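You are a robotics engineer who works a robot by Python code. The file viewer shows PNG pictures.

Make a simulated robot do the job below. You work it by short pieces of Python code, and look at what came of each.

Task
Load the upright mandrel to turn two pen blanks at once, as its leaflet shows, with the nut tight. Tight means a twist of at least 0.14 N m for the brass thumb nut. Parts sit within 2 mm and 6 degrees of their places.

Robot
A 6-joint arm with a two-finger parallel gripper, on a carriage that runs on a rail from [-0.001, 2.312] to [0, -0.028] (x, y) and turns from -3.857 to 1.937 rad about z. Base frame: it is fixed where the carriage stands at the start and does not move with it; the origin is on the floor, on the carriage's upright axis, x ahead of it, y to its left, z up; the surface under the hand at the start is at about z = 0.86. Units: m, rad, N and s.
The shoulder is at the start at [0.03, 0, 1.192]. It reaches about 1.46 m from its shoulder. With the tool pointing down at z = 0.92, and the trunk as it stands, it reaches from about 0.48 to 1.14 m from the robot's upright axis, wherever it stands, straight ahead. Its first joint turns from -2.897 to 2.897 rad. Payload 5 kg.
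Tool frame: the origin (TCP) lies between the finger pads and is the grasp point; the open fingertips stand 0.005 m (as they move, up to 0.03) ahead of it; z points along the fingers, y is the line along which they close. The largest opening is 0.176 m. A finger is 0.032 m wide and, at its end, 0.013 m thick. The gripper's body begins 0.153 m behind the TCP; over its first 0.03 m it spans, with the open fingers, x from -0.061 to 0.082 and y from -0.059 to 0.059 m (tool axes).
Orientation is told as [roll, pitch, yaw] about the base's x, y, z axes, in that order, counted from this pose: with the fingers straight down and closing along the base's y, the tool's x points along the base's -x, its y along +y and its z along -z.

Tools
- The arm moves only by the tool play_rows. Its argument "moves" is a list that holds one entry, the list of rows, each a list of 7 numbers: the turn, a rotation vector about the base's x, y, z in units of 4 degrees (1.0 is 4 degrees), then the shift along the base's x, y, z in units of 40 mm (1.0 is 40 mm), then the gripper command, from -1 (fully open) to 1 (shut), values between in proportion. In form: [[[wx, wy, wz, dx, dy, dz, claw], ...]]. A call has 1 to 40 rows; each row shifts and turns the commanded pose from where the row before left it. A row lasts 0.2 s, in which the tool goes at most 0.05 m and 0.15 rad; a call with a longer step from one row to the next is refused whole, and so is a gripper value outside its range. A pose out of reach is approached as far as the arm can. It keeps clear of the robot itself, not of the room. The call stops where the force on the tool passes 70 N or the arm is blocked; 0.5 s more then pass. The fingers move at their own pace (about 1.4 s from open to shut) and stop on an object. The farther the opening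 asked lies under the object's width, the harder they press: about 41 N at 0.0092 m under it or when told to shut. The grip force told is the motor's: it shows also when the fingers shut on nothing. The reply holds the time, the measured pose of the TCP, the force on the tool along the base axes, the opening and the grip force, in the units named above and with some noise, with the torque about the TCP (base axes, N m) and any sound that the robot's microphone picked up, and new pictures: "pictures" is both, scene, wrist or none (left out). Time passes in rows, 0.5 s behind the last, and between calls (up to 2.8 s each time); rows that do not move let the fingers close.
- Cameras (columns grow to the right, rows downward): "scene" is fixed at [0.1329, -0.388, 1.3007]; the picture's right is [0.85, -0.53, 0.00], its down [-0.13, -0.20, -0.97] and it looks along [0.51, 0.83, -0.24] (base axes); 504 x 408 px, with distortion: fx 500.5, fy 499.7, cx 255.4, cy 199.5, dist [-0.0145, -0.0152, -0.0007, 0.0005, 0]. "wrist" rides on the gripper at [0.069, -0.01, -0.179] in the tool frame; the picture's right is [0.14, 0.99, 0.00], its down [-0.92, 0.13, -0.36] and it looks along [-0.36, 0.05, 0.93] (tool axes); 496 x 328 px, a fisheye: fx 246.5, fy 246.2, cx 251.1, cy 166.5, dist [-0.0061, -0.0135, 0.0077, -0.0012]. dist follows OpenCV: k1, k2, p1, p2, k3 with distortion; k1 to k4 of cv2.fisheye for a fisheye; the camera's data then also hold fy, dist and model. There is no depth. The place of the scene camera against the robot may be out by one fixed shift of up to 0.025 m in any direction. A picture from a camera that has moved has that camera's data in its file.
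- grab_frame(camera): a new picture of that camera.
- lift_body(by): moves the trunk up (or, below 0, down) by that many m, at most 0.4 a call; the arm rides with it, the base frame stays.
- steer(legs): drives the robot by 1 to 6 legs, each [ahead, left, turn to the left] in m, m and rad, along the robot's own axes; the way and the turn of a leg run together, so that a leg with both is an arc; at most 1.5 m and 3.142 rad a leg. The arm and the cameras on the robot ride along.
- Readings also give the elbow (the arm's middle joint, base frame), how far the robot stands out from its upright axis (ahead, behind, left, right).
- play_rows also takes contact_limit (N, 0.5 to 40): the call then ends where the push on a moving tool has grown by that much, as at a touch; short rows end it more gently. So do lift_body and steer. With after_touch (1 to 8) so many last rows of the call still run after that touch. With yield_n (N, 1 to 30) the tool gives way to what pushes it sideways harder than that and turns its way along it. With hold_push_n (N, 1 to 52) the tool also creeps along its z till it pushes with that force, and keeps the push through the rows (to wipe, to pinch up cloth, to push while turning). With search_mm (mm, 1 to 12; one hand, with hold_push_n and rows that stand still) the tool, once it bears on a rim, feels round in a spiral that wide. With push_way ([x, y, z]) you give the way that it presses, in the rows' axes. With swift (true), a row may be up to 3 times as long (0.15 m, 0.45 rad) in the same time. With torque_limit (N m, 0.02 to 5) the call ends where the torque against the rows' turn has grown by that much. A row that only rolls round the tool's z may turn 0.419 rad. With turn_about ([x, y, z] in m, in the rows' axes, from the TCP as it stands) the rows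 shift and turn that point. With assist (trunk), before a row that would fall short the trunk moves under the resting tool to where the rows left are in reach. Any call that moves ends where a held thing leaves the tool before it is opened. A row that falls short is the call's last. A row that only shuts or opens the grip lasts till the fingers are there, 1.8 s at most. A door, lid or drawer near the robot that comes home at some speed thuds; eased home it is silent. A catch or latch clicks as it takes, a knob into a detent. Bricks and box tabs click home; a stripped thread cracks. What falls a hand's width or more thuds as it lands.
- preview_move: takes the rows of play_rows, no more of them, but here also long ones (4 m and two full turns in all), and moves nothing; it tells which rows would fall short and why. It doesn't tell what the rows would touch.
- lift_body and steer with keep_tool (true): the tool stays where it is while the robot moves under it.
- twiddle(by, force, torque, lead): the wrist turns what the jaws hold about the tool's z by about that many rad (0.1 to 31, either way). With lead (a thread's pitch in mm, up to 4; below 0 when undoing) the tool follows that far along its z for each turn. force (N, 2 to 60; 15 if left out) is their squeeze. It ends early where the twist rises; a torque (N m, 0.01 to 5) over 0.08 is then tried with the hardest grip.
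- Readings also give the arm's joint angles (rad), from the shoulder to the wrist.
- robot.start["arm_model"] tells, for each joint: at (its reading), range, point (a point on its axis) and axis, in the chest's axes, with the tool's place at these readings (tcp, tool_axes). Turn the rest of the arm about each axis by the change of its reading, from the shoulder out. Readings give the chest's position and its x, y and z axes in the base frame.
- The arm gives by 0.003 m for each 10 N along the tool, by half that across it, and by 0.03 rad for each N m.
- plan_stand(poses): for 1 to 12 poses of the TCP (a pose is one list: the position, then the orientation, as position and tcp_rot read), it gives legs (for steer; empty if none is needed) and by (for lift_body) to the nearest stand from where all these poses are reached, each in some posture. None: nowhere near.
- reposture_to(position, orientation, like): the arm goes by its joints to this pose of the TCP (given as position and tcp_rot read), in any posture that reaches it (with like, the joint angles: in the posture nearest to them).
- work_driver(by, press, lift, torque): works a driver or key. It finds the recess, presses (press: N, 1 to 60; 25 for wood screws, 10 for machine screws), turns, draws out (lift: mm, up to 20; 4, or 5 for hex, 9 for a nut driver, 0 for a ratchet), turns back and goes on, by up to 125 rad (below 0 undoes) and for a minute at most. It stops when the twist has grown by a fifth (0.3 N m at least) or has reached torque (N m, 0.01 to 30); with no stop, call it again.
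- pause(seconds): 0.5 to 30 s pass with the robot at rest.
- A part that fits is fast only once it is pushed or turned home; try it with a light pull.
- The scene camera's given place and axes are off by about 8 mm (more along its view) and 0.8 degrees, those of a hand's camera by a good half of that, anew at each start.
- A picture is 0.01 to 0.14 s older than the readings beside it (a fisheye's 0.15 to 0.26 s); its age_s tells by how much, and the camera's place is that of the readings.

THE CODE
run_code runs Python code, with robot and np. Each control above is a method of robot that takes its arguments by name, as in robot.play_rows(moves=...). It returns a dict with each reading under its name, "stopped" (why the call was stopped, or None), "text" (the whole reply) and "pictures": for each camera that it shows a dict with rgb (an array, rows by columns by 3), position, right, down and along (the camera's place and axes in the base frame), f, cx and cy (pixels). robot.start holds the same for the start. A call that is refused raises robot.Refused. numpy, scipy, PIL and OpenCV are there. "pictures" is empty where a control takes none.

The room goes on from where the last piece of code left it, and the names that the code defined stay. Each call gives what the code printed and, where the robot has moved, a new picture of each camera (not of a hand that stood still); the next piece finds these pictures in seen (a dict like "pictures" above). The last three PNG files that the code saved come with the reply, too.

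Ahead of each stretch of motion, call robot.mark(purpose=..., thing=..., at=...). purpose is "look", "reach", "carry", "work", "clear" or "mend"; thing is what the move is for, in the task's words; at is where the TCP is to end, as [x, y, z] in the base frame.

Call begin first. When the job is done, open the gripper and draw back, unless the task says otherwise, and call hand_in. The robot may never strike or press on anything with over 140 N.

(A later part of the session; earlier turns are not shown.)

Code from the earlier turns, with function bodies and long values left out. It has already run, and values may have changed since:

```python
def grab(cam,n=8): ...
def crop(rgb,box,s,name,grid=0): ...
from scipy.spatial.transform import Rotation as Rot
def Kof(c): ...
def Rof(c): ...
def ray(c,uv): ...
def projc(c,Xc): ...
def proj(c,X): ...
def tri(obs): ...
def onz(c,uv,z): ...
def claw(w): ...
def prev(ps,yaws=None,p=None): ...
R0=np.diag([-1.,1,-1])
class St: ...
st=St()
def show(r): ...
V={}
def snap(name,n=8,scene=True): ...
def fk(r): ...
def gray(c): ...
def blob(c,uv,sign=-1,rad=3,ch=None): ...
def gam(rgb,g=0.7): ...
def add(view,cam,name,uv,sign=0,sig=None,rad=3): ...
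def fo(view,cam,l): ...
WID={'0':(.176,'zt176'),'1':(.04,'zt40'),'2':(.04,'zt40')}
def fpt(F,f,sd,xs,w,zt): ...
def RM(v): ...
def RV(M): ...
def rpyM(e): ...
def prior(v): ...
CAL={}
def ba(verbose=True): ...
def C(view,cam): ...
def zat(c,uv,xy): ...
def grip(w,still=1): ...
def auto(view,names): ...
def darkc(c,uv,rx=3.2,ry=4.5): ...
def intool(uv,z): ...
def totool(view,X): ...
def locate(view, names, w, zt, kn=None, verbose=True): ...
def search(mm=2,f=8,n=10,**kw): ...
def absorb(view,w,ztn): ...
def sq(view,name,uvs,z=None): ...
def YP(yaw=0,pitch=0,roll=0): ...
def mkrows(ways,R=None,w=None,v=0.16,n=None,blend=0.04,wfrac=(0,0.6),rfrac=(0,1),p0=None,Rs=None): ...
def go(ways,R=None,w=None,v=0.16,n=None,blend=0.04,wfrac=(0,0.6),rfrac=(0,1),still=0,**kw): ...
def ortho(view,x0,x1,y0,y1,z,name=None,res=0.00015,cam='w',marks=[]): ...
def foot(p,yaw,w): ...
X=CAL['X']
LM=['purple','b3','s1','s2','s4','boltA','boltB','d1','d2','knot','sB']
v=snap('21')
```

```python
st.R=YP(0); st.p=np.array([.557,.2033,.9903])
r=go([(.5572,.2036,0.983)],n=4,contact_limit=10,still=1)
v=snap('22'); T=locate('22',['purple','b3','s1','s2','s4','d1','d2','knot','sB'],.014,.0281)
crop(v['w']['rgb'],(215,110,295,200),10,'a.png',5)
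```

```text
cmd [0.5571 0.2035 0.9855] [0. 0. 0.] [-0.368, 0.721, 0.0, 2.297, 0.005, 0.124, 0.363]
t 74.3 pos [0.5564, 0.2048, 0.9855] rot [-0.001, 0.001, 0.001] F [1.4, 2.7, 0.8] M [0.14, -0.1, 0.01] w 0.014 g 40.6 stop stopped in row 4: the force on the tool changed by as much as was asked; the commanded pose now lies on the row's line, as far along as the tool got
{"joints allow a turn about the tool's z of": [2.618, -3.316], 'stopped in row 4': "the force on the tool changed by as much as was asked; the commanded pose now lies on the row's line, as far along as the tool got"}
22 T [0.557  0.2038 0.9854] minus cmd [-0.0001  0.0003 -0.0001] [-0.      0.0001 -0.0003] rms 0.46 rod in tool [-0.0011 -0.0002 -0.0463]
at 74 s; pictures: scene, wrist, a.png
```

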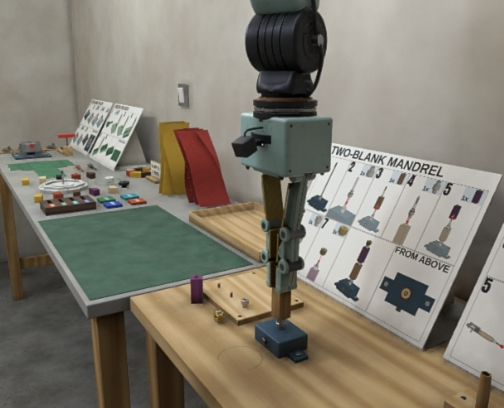

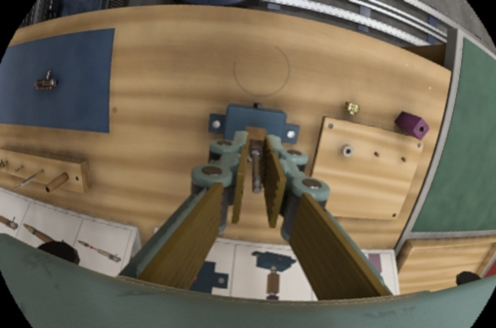

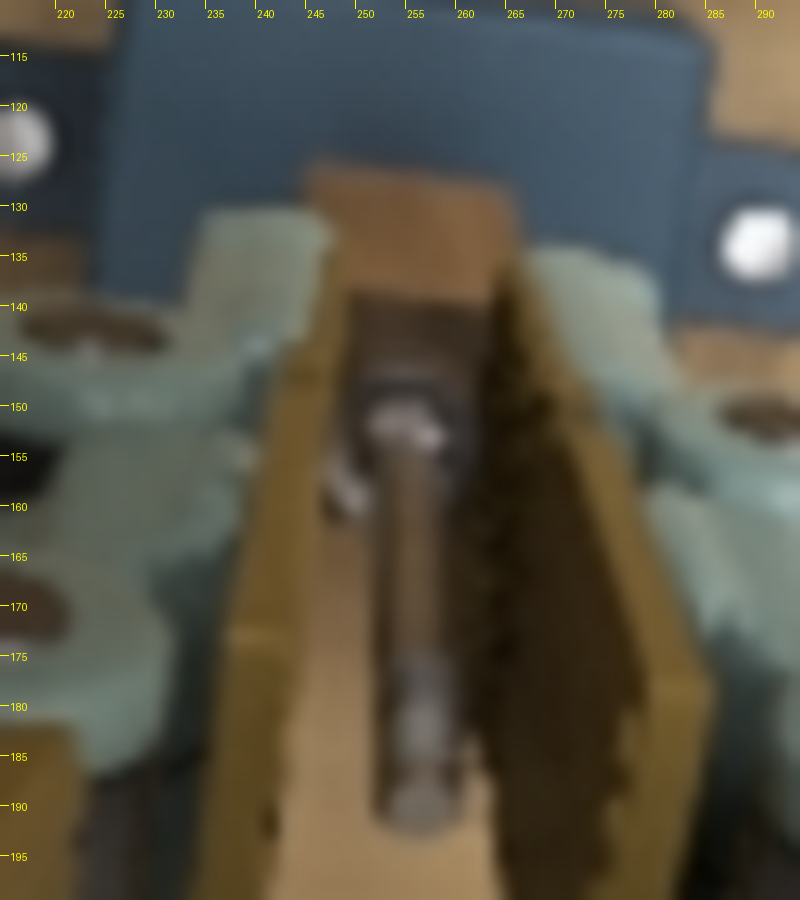

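```python
robot.mark(purpose='clear',thing='middle bushing',at=[0.51,0.204,1.0])
grip(0.022,still=0)
robot.mark(purpose='reach',thing='purple pen blank',at=[0.511,0.413,0.911])
go([(.556,.2038,1.0),(.497,.2038,1.01),(.5109,.4132,.985),(.5109,.4132,.947)],R=YP(-28.8),w=0.036,wfrac=(0,.15),rfrac=(.35,.9),blend=[.008,.02,.03],v=0.16,still=1)
v=snap('23'); c=C('23','w'); print({n:proj(c,X[n]).round() for n in X})
crop(v['w']['rgb'],(0,0,496,328),3,'a.png',20)
crop(v['w']['rgb'],(215,105,295,185),10,'b.png',5)
crop(v['s']['rgb'],(250,225,315,335),9,'c.png',10)
```

```text
t 75.1 pos [0.5559, 0.204, 0.9858] rot [-0.001, 0.003, 0.001] F [0.4, 0.6, 1.8] M [-0.03, -0.03, 0.01] w 0.0218 g 0.4 stop None
{'mean force': [0.69, 1.12, 0.95], "joints allow a turn about the tool's z of": [2.618, -3.316]}
cmd [0.5109 0.4132 0.947 ] [ 0.      0.     -0.5027] [-0.707, 0.815, 0.0, 2.142, 0.035, 0.183, 1.176]
t 78.6 pos [0.5108, 0.4148, 0.9475] rot [0.002, 0.005, -0.502] F [0.1, -0.9, 0.4] M [0.02, -0.03, 0.02] w 0.0364 g 0.1 stop None
{"joints allow a turn about the tool's z of": [1.745, -4.189]}
{'b1': array([141., 154.]), 'purple': array([253., 147.]), 'b3': array([197., 208.]), 'brown': array([225., 261.]), 'b2': array([337., 243.]), 'rod': array([ 66., 311.]), 'collar': array([115., 234.]), 's1': array([172., 191.]), 's2': array([317., 232.]), 's3': array([214., 261.]), 's4': array([291., 148.]), 'boltA': array([105., 227.]), 'boltB': array([150., 213.]), 'd2': array([268.,  70.]), 'sB': array([ 67., 289.]), 'knot': array([ 57., 239.]), 'd1': array([215.,  70.])}
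at 79 s; pictures: scene, wrist, a.png, b.png, c.png
```

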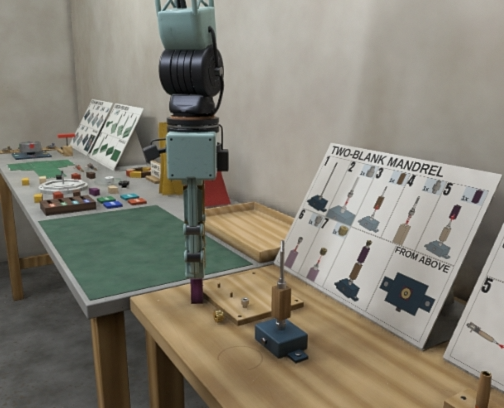

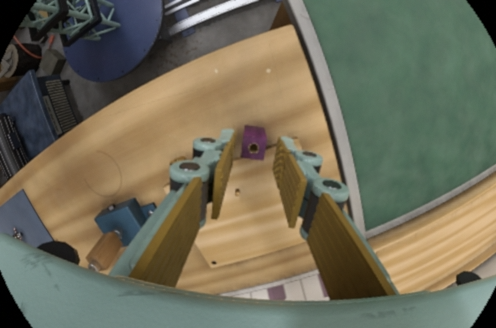

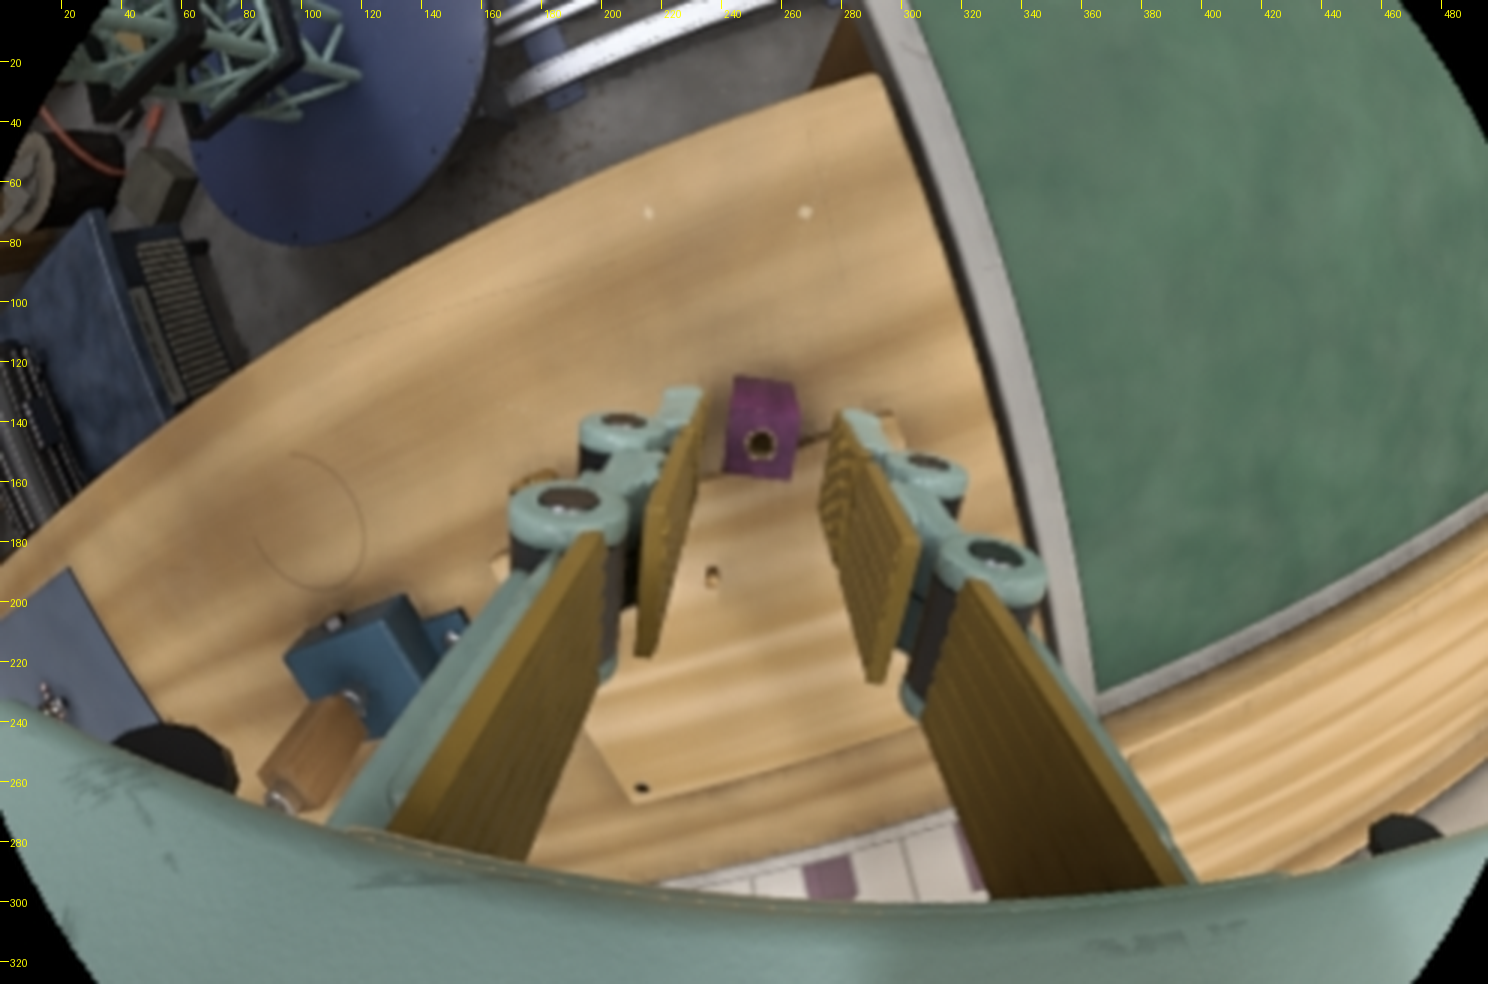

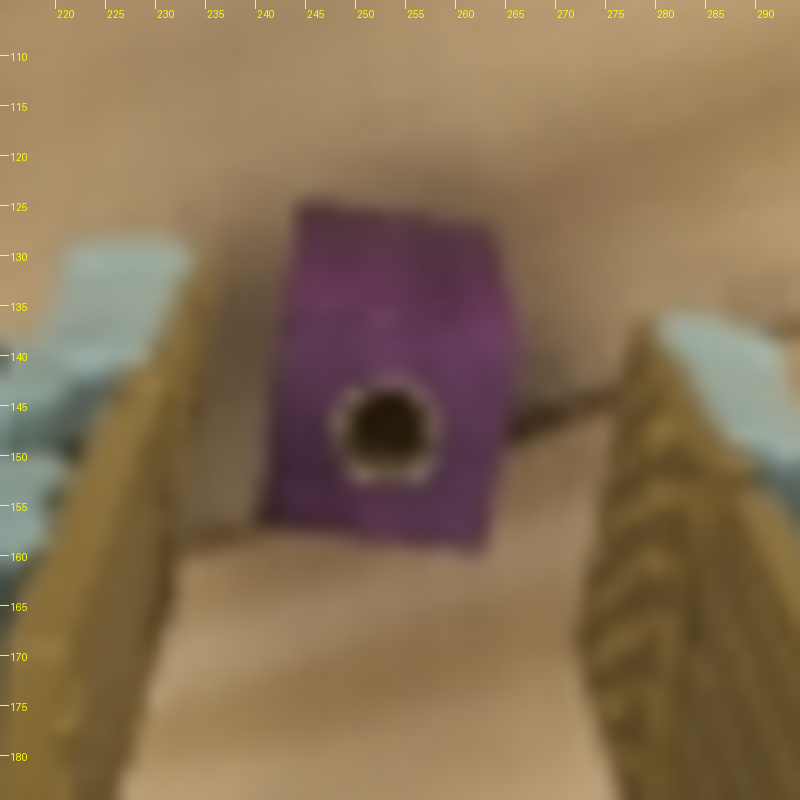

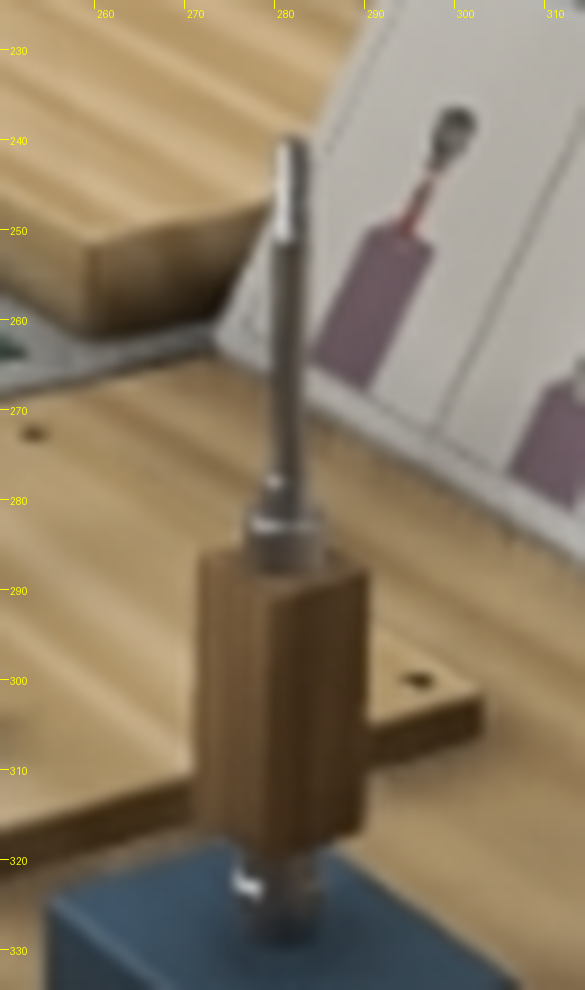

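```python
T=prior(V['23']); b=intool((253.3,147.3),T[0][2]-.9072); d=T[1]@np.array([b[0],b[1],0]); print(b,d)
sq('23','purple',[(240,156.8),(263.1,159.8),(266.4,138)]); sq('23','purple',[(244.1,124.4),(263.7,126.8)],.858)
st.R=Rot.from_euler('xyz',[0.002,0.003,np.radians(-28.8)])
go([(st.p[0]+d[0],st.p[1]+d[1],.9115)],R=YP(-28.8),v=0.06)
grip(0)
v=snap('24',scene=False)
u=darkc(v['w'],(255,160),6,6); print(u,intool(u,prior(v)[0][2]-.9075), prior(v)[0])
crop(v['w']['rgb'],(215,115,295,195),10,'a.png',5)
```

```text
[-0.0012 -0.0009  0.0404] [ 0.0006 -0.0013 -0.    ]
23 purple len 0.0221 ang 61.3
23 purple len 0.0216 ang 62.0
23 purple len 0.0219 ang 62.1
cmd [0.5115 0.4119 0.9115] [ 0.      0.     -0.5027] [-0.709, 0.874, 0.0, 2.138, -0.01, 0.129, 1.222]
t 80.0 pos [0.5101, 0.4111, 0.9108] rot [-0.002, -0.002, -0.503] F [-0.1, -0.1, -0.4] M [-0.02, -0.03, 0.02] w 0.0364 g 0.1 stop None
{"joints allow a turn about the tool's z of": [1.745, -4.189]}
t 81.0 pos [0.5104, 0.411, 0.9108] rot [0.0, -0.002, -0.503] F [0.1, 0.5, 0.8] M [-0.01, -0.03, -0.01] w 0.0221 g 40.8 stop None
{'mean force': [-0.03, 0.31, 0.21], "joints allow a turn about the tool's z of": [1.745, -4.189]}
[254.0273 158.8806] [ 0.0008 -0.001   0.0032] [0.5106 0.4111 0.9107]
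at 81 s; pictures: scene, wrist, a.png
```

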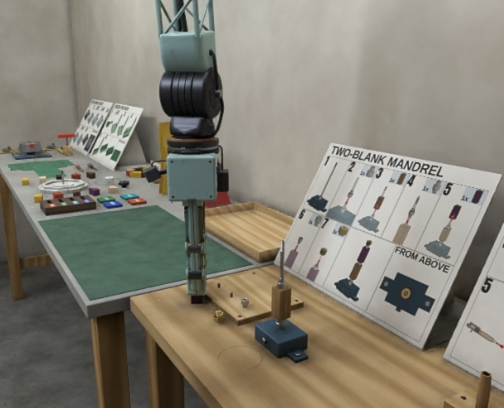

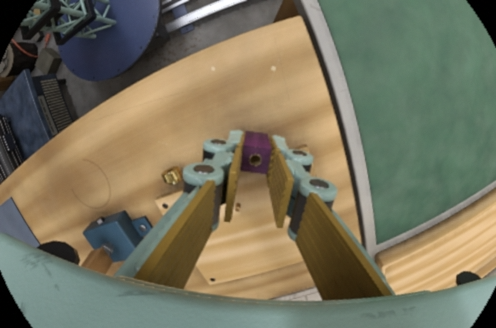

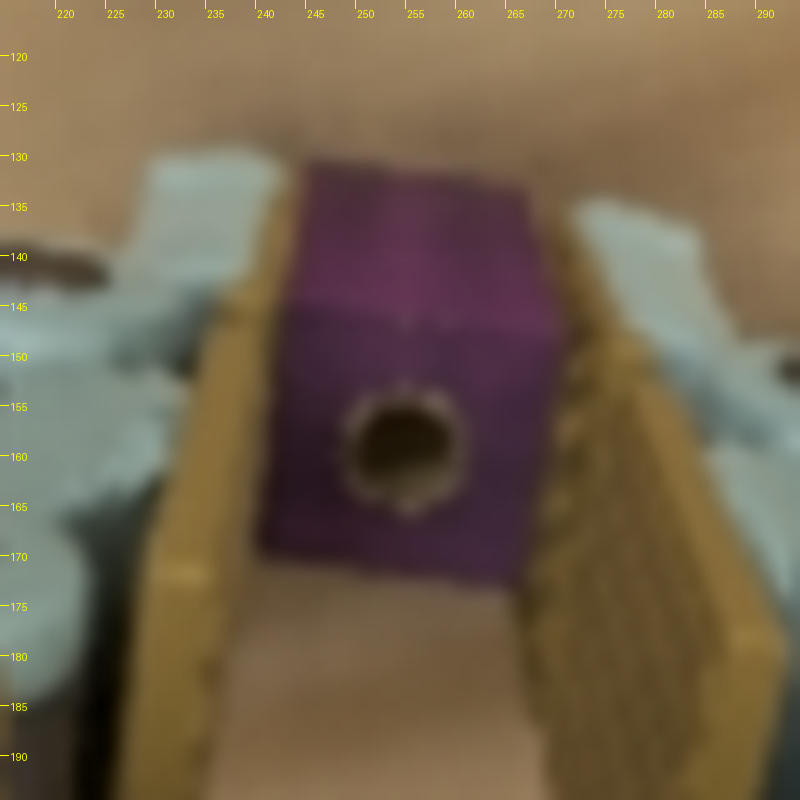

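```python
print('hole in tool',intool((255.0,159.3),.0032),'bottom edge mid',intool((256,131.5),.053))
robot.mark(purpose='carry',thing='purple pen blank',at=[0.558,0.2035,1.017])
go([(st.p[0],st.p[1],0.975),(.543,.27,1.112),(.5583,.2037,1.112),(.5583,.2037,1.09)],R=YP(0),blend=[.03,.04,.02],rfrac=(.2,.85),still=2)
v=snap('25'); LM=['b3','s1','s2','s4','boltA','boltB','d1','d2','knot','sB']
T=locate('25',LM,.0221,.029)
crop(v['s']['rgb'],(255,190,315,265),12,'b.png',5)
crop(V['24']['w']['rgb'],(150,155,200,215),18,'a.png',5)
```

```text
hole in tool [ 0.0006 -0.0002  0.0032] bottom edge mid [0.0112 0.0001 0.053 ]
cmd [0.5583 0.2037 1.09  ] [0. 0. 0.] [-0.372, 0.543, 0.0, 2.276, -0.007, 0.325, 0.382]
t 84.9 pos [0.5572, 0.2045, 1.0899] rot [-0.002, 0.002, -0.005] F [-0.2, -0.2, 0.5] M [-0.03, -0.04, -0.03] w 0.0221 g 40.5 stop None
{'mean force': [0.04, -0.23, -0.48], "joints allow a turn about the tool's z of": [2.618, -3.316]}
25 T [0.5565 0.2039 1.09  ] minus cmd [-0.0018  0.0002 -0.    ] [-0.0041  0.0016 -0.0052] rms 0.57 rod in tool [-0.0016 -0.0001  0.0583]
at 85 s; pictures: scene, wrist, b.png, a.png
```

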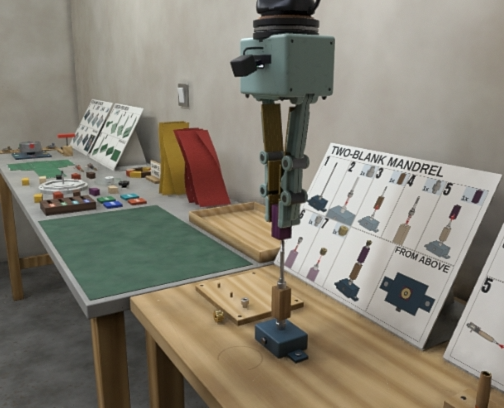

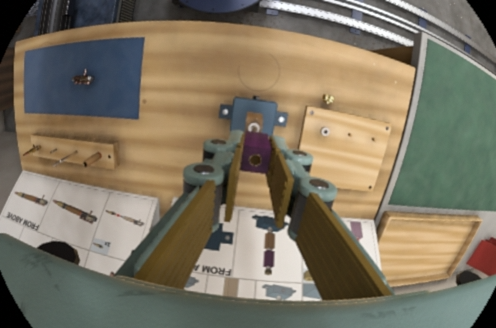

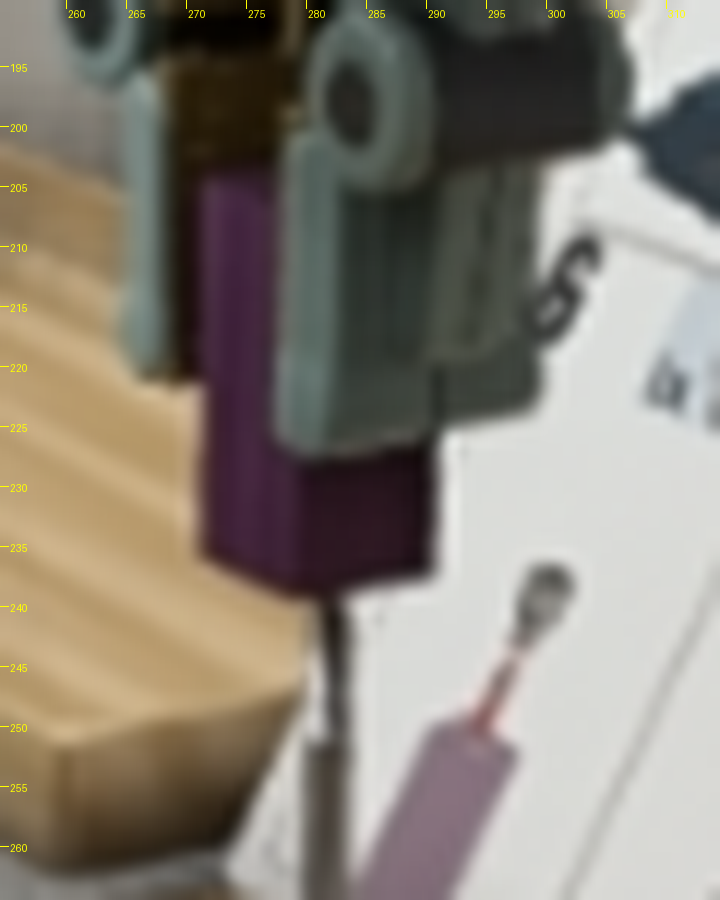

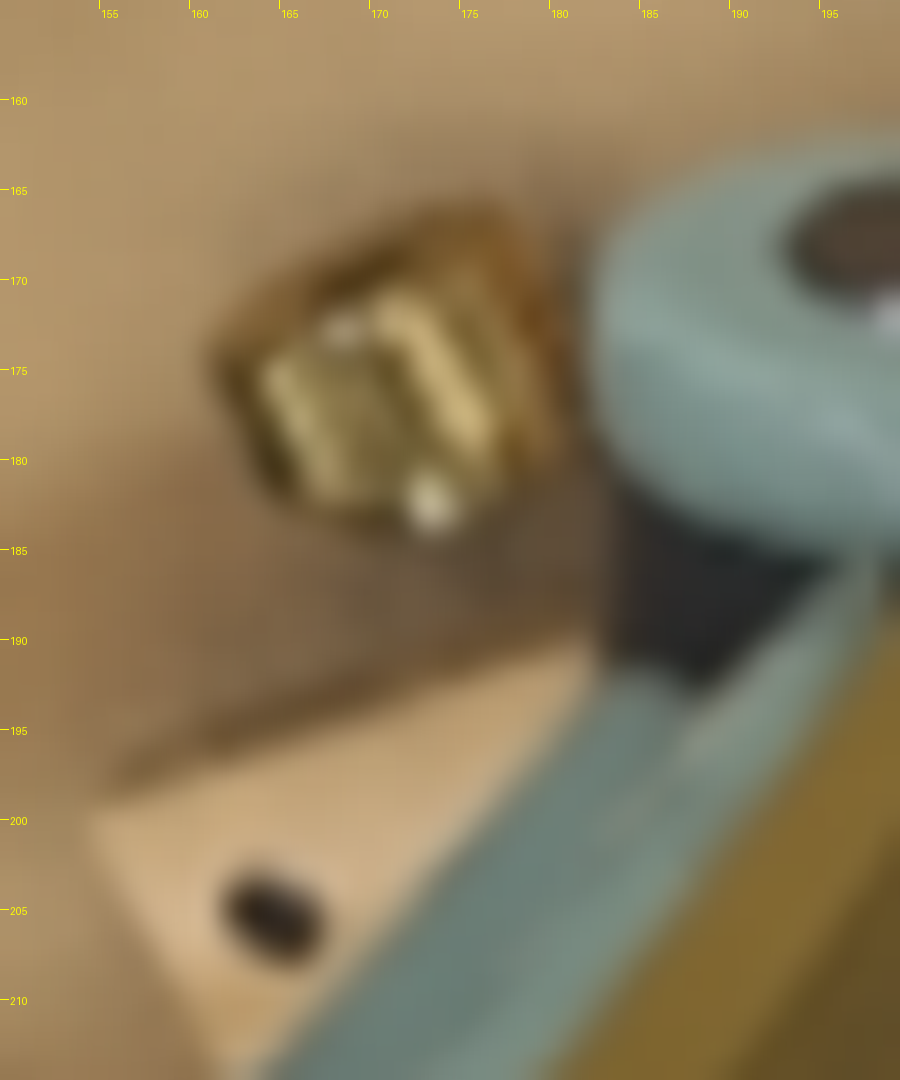

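```python
st.R=Rot.from_euler('xyz',[-.002,0.001,-.004])
r=go([(.5598,.2035,1.088),(.5598,.2035,1.055)],R=YP(0),n=10,blend=0.001,contact_limit=5)
if not r['stopped']:
    r=go([(.5598,.2035,1.015)],n=8,contact_limit=12,yield_n=2)
v=snap('26'); T=locate('26',LM,.0221,.029)
crop(v['s']['rgb'],(250,220,315,335),9,'b.png',5)
```

```text
cmd [0.5598 0.2035 1.055 ] [0. 0. 0.] [-0.365, 0.602, 0.0, 2.288, 0.014, 0.248, 0.347]
t 87.4 pos [0.5593, 0.2034, 1.0551] rot [0.005, -0.003, 0.002] F [-1.0, -0.6, 0.2] M [0.03, 0.02, 0.02] w 0.0221 g 40.5 stop None
{"joints allow a turn about the tool's z of": [2.618, -3.316]}
cmd [0.5598 0.2035 1.015 ] [0. 0. 0.] [-0.365, 0.665, 0.0, 2.293, 0.017, 0.178, 0.346]
t 89.6 pos [0.5584, 0.2016, 1.0166] rot [0.004, -0.001, 0.002] F [0.4, -0.6, 7.2] M [-0.06, 0.11, 0.01] w 0.0221 g 40.5 stop None
{"joints allow a turn about the tool's z of": [2.618, -3.316]}
26 T [0.5594 0.2036 1.0173] minus cmd [-0.0004  0.0001  0.0023] [ 0.005  -0.0036  0.0026] rms 0.7 rod in tool [ 0.0012  0.     -0.0144]
at 90 s; pictures: scene, wrist, b.png
```

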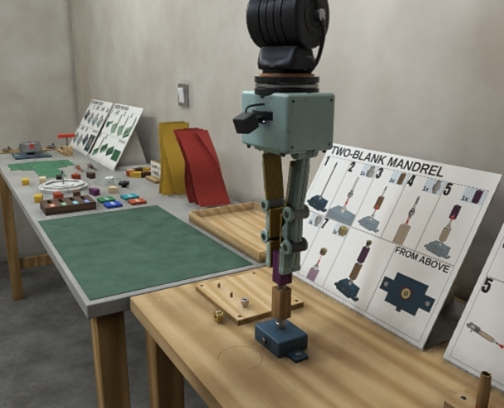

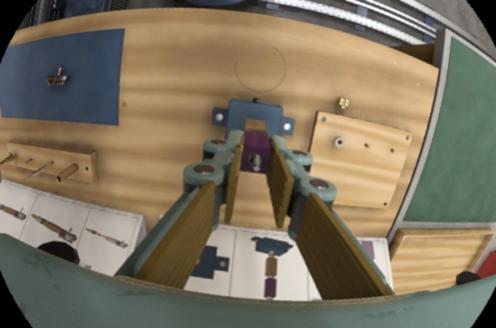

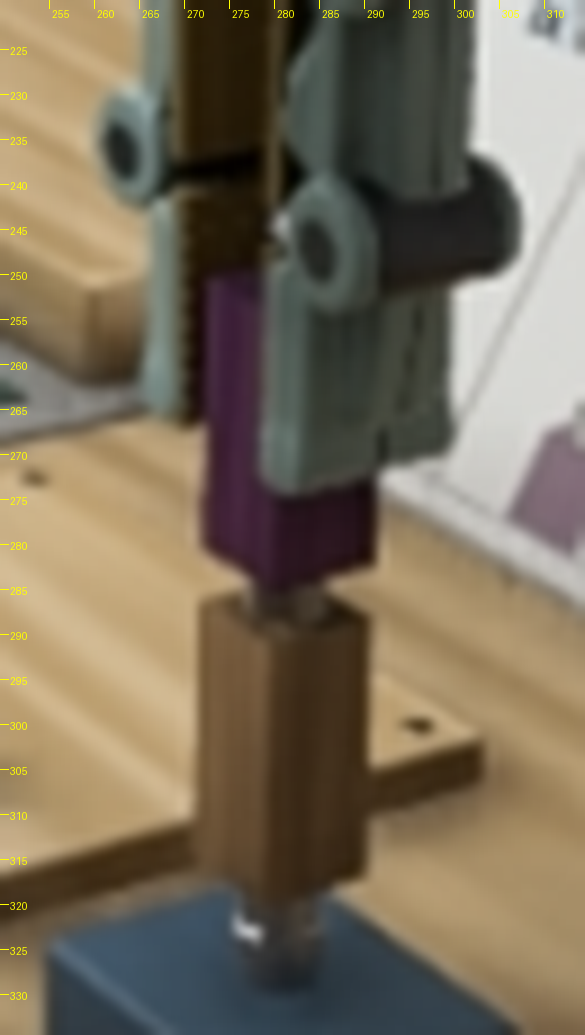

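```python
robot.mark(purpose='clear',thing='purple pen blank',at=[0.559,0.204,1.075])
grip(0.034,still=0)
robot.mark(purpose='reach',thing='top bushing',at=[0.563,0.324,0.906])
st.R=Rot.from_euler('xyz',[.003,-0.001,.001])
go([(.5595,.2035,1.088),(.5637,.3242,1.065),(.5637,.3242,.923)],R=YP(0),w=0.025,wfrac=(.5,.8),blend=[.025,.06],v=0.16,still=1)
v=snap('27'); c=C('27','w'); print({n:proj(c,X[n]).round() for n in X})
crop(v['w']['rgb'],(0,0,496,328),3,'a.png',20)
crop(v['w']['rgb'],(215,65,295,175),10,'b.png',5)
crop(v['s']['rgb'],(200,225,315,335),9,'c.png',10)
```

```text
t 90.8 pos [0.5586, 0.2017, 1.0165] rot [0.005, -0.001, 0.002] F [0.6, -0.2, 0.0] M [0.0, 0.02, 0.03] w 0.0343 g 0.1 stop None
{'mean force': [-0.3, 0.35, -0.09], "joints allow a turn about the tool's z of": [2.618, -3.316]}
cmd [0.5637 0.3242 0.923 ] [0. 0. 0.] [-0.546, 0.85, 0.0, 2.161, 0.012, 0.131, 0.531]
t 94.3 pos [0.563, 0.3237, 0.9227] rot [0.001, 0.002, 0.004] F [-0.5, -0.1, -0.2] M [-0.03, -0.01, -0.02] w 0.0252 g 0.0 stop None
{"joints allow a turn about the tool's z of": [2.443, -3.665]}
{'b1': array([227.,  53.]), 'purple': array([366., 113.]), 'b3': array([255., 148.]), 'brown': array([260., 223.]), 'b2': array([353., 252.]), 'rod': array([ 19., 199.]), 'collar': array([126., 130.]), 's1': array([232., 115.]), 's2': array([343., 233.]), 's3': array([220., 221.]), 's4': array([374., 139.]), 'boltA': array([105., 120.]), 'boltB': array([182., 128.]), 'd2': array([388.,  60.]), 'sB': array([  6., 179.]), 'knot': array([ 29., 111.]), 'd1': array([349.,  28.])}
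at 94 s; pictures: scene, wrist, a.png, b.png, c.png
```

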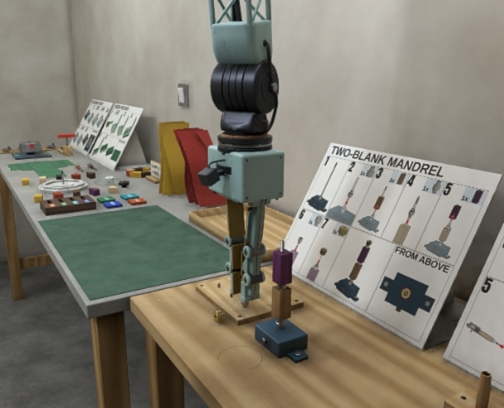

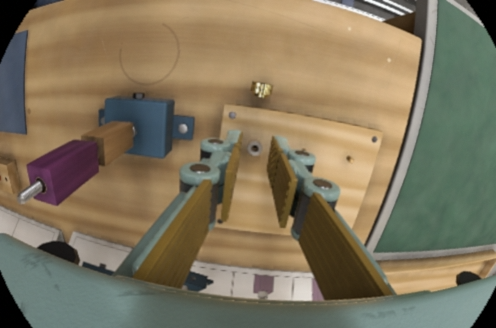

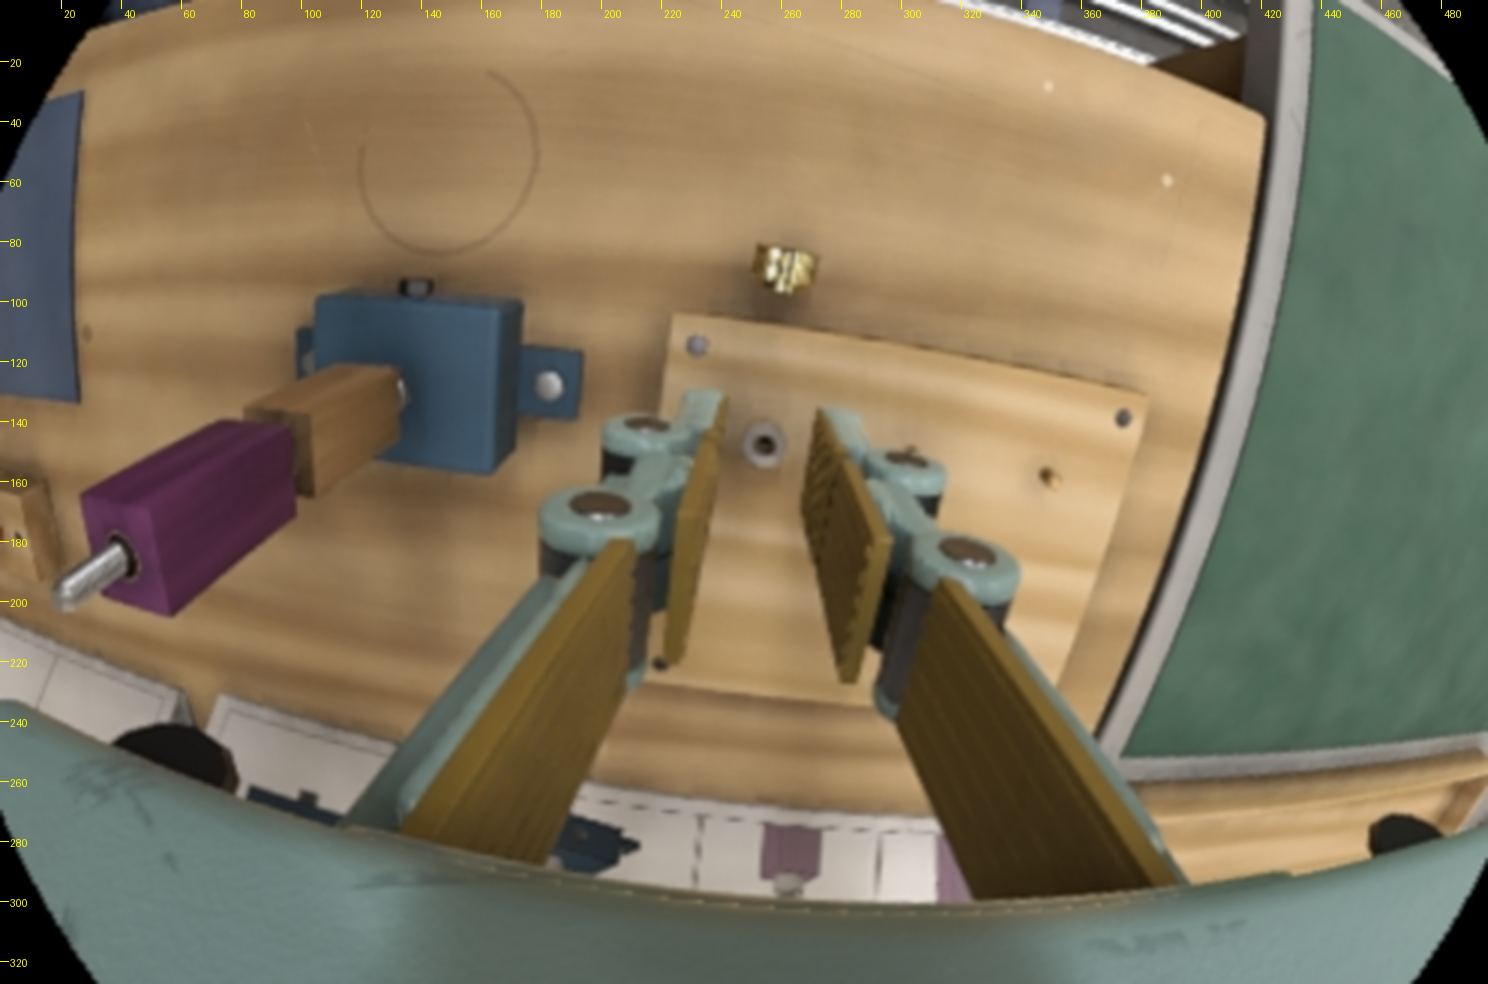

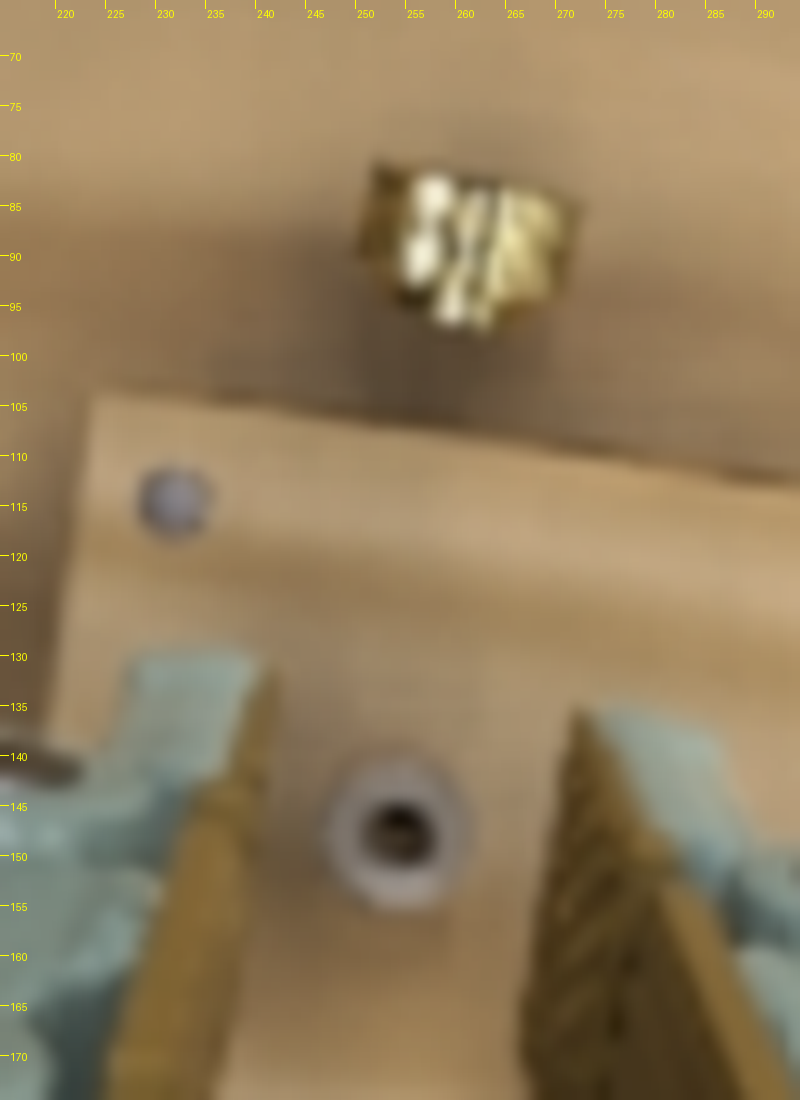

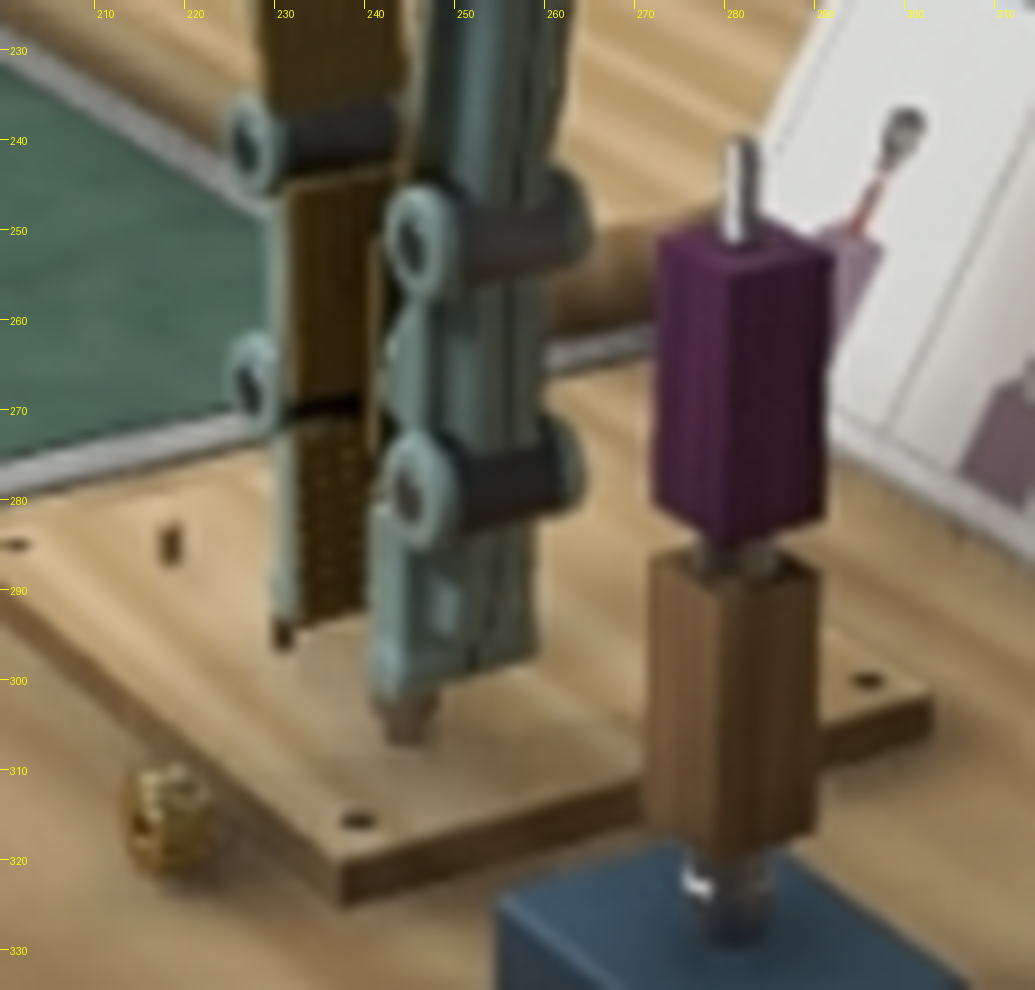

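```python
add('27','w','b3',(254.3,148.1),sig=.25); add('27','w','s1',(232,114.6),sig=.25); add('27','w','s4',(373.8,138.6),-1); add('27','w','d1',(349,28),1); add('27','w','d2',(388.5,59.7),1); add('27','w','knot',(28.5,111),-1); add('27','w','boltB',(182.4,127.8),sig=.5)
WID['27']=(.0252,'zt25'); c=V['27']['s']
fo('27','s',[('K1',-1,1,darkc(c,(244.9,279.7),2.6,4),.3),('K2',-1,1,darkc(c,(245,251.7),2.6,4),.3),('K1',1,1,darkc(c,(227,267.7),2.6,4),.3),('K2',1,1,darkc(c,(226.7,241),2.6,4),.3)])
ba(False); X=CAL['X']; T=CAL['T']['27']; print(T[0]-st.p,RV(T[1]@R0.T),X['b3'],X['rod'])
b=intool((254.3,148.1),totool('27',X['b3'])[2]); d=T[1]@np.array([b[0],b[1],0]); print(b,d)
go([(st.p[0]+d[0],st.p[1]+d[1],.9062)],v=0.04)
grip(0)
v=snap('28'); print(prior(v)[0])
crop(v['w']['rgb'],(225,120,285,180),14,'b.png',5)
ortho('27',.48,.54,.295,.355,.868,'a.png',res=.00007)
```

```text
[-0.0013 -0.0003 -0.0005] [0.0011 0.0013 0.0038] [0.5631 0.3241 0.8856] [0.5581 0.2036 1.0317]
[-0.0007 -0.      0.0369] [ 0.0007 -0.     -0.    ]
cmd [0.5644 0.3242 0.9062] [0. 0. 0.] [-0.546, 0.88, 0.0, 2.155, 0.014, 0.11, 0.529]
t 95.4 pos [0.5631, 0.3237, 0.9055] rot [0.001, 0.002, 0.004] F [-0.1, -0.6, -0.1] M [0.0, 0.02, 0.02] w 0.0252 g 0.1 stop None
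{"joints allow a turn about the tool's z of": [2.443, -3.665]}
t 96.4 pos [0.563, 0.3237, 0.9058] rot [0.001, 0.002, 0.004] F [1.3, 0.5, 0.0] M [-0.01, -0.03, -0.02] w 0.0141 g 40.8 stop None
{'mean force': [0.05, -0.01, -0.02], "joints allow a turn about the tool's z of": [2.443, -3.665]}
[0.5629 0.3239 0.906 ]
at 96 s; pictures: scene, wrist, b.png, a.png
```

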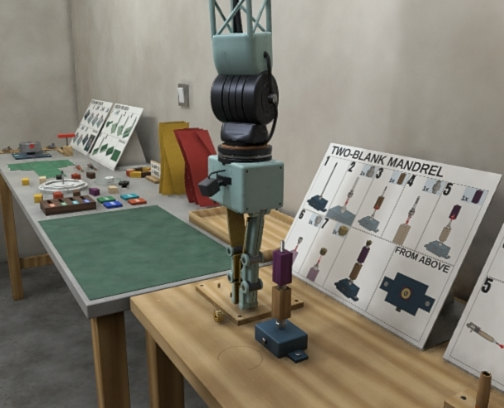

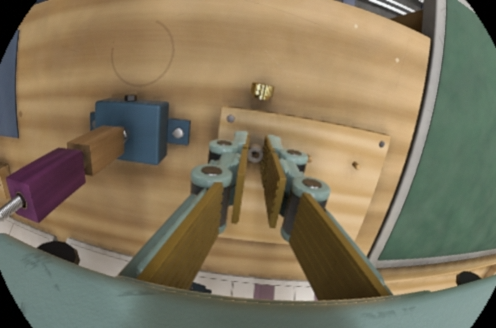

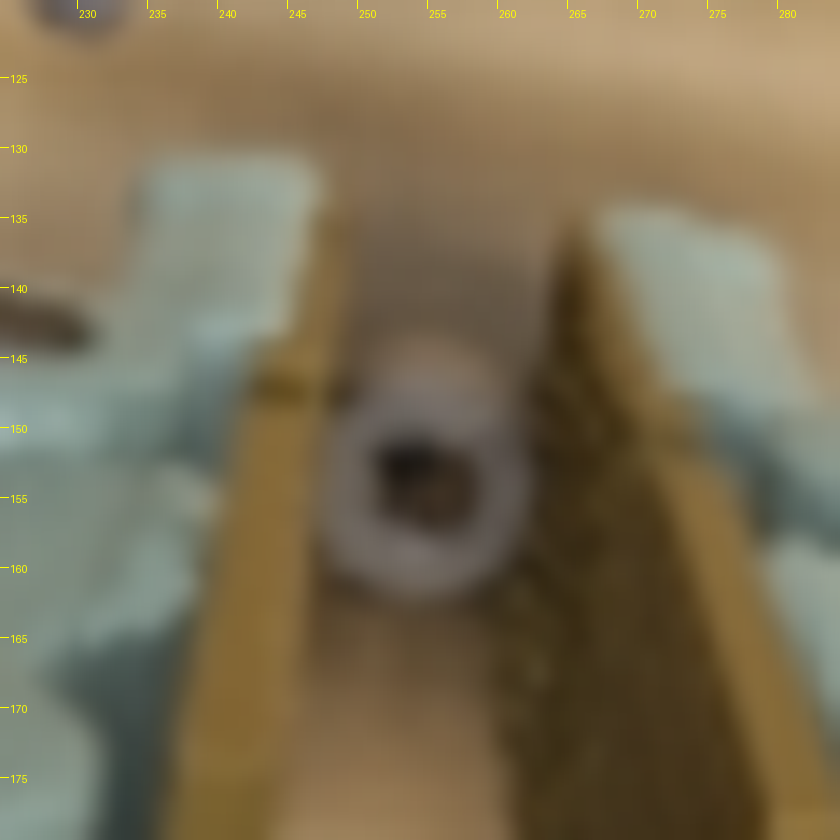

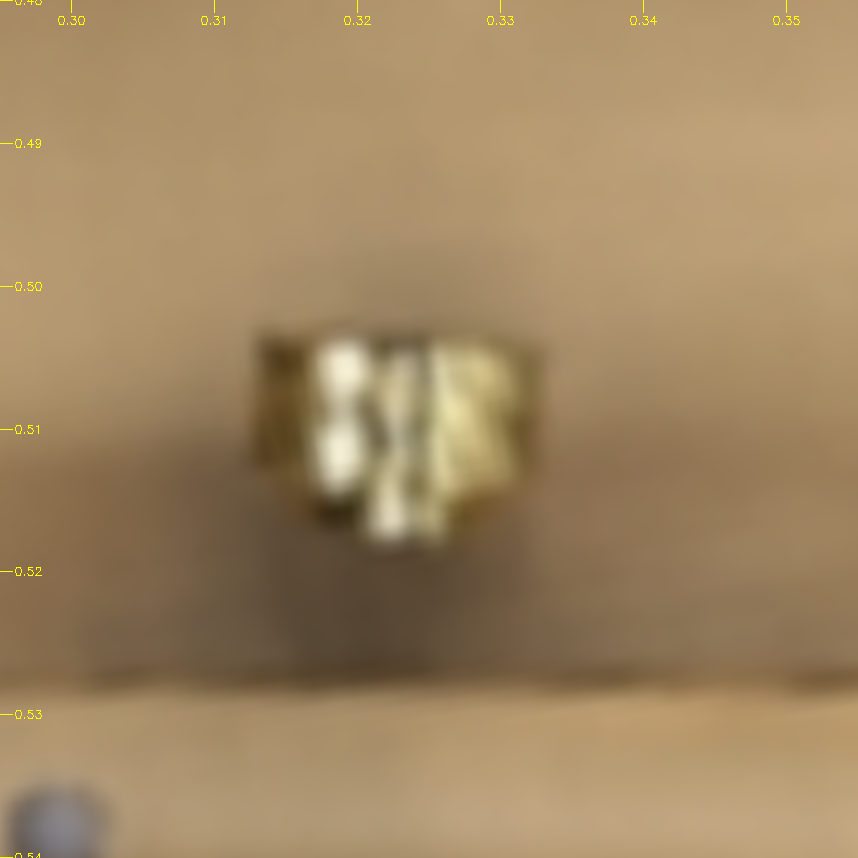

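```python
print(intool((254.8,154.1),.0205))
robot.mark(purpose='carry',thing='top bushing',at=[0.557,0.2035,1.043])
go([(st.p[0],st.p[1],1.09),(.558,.2036,1.095),(.558,.2036,1.072)],blend=[.06,.02],still=2)
v=snap('29'); LM=['s1','s2','s4','boltA','boltB','d1','d2','knot','sB']
T=locate('29',LM,.0141,.0281)
crop(v['w']['rgb'],(225,110,285,170),14,'a.png',5)
crop(v['s']['rgb'],(265,220,300,260),22,'b.png',5)
```

```text
[-0.0009  0.0002  0.0205]
cmd [0.558  0.2036 1.072 ] [0. 0. 0.] [-0.372, 0.574, 0.0, 2.281, -0.01, 0.288, 0.379]
t 99.9 pos [0.5577, 0.2043, 1.0708] rot [-0.003, 0.001, 0.005] F [-0.4, 0.4, 0.3] M [0.06, -0.03, -0.02] w 0.0141 g 39.5 stop None
{'mean force': [0.18, -0.09, 0.13], "joints allow a turn about the tool's z of": [2.618, -3.316]}
29 T [0.557  0.2042 1.0711] minus cmd [-0.001   0.0006 -0.0009] [-0.0036  0.0015  0.0026] rms 0.53 rod in tool [-0.0012 -0.0005  0.0394]
at 100 s; pictures: scene, wrist, a.png, b.png
```

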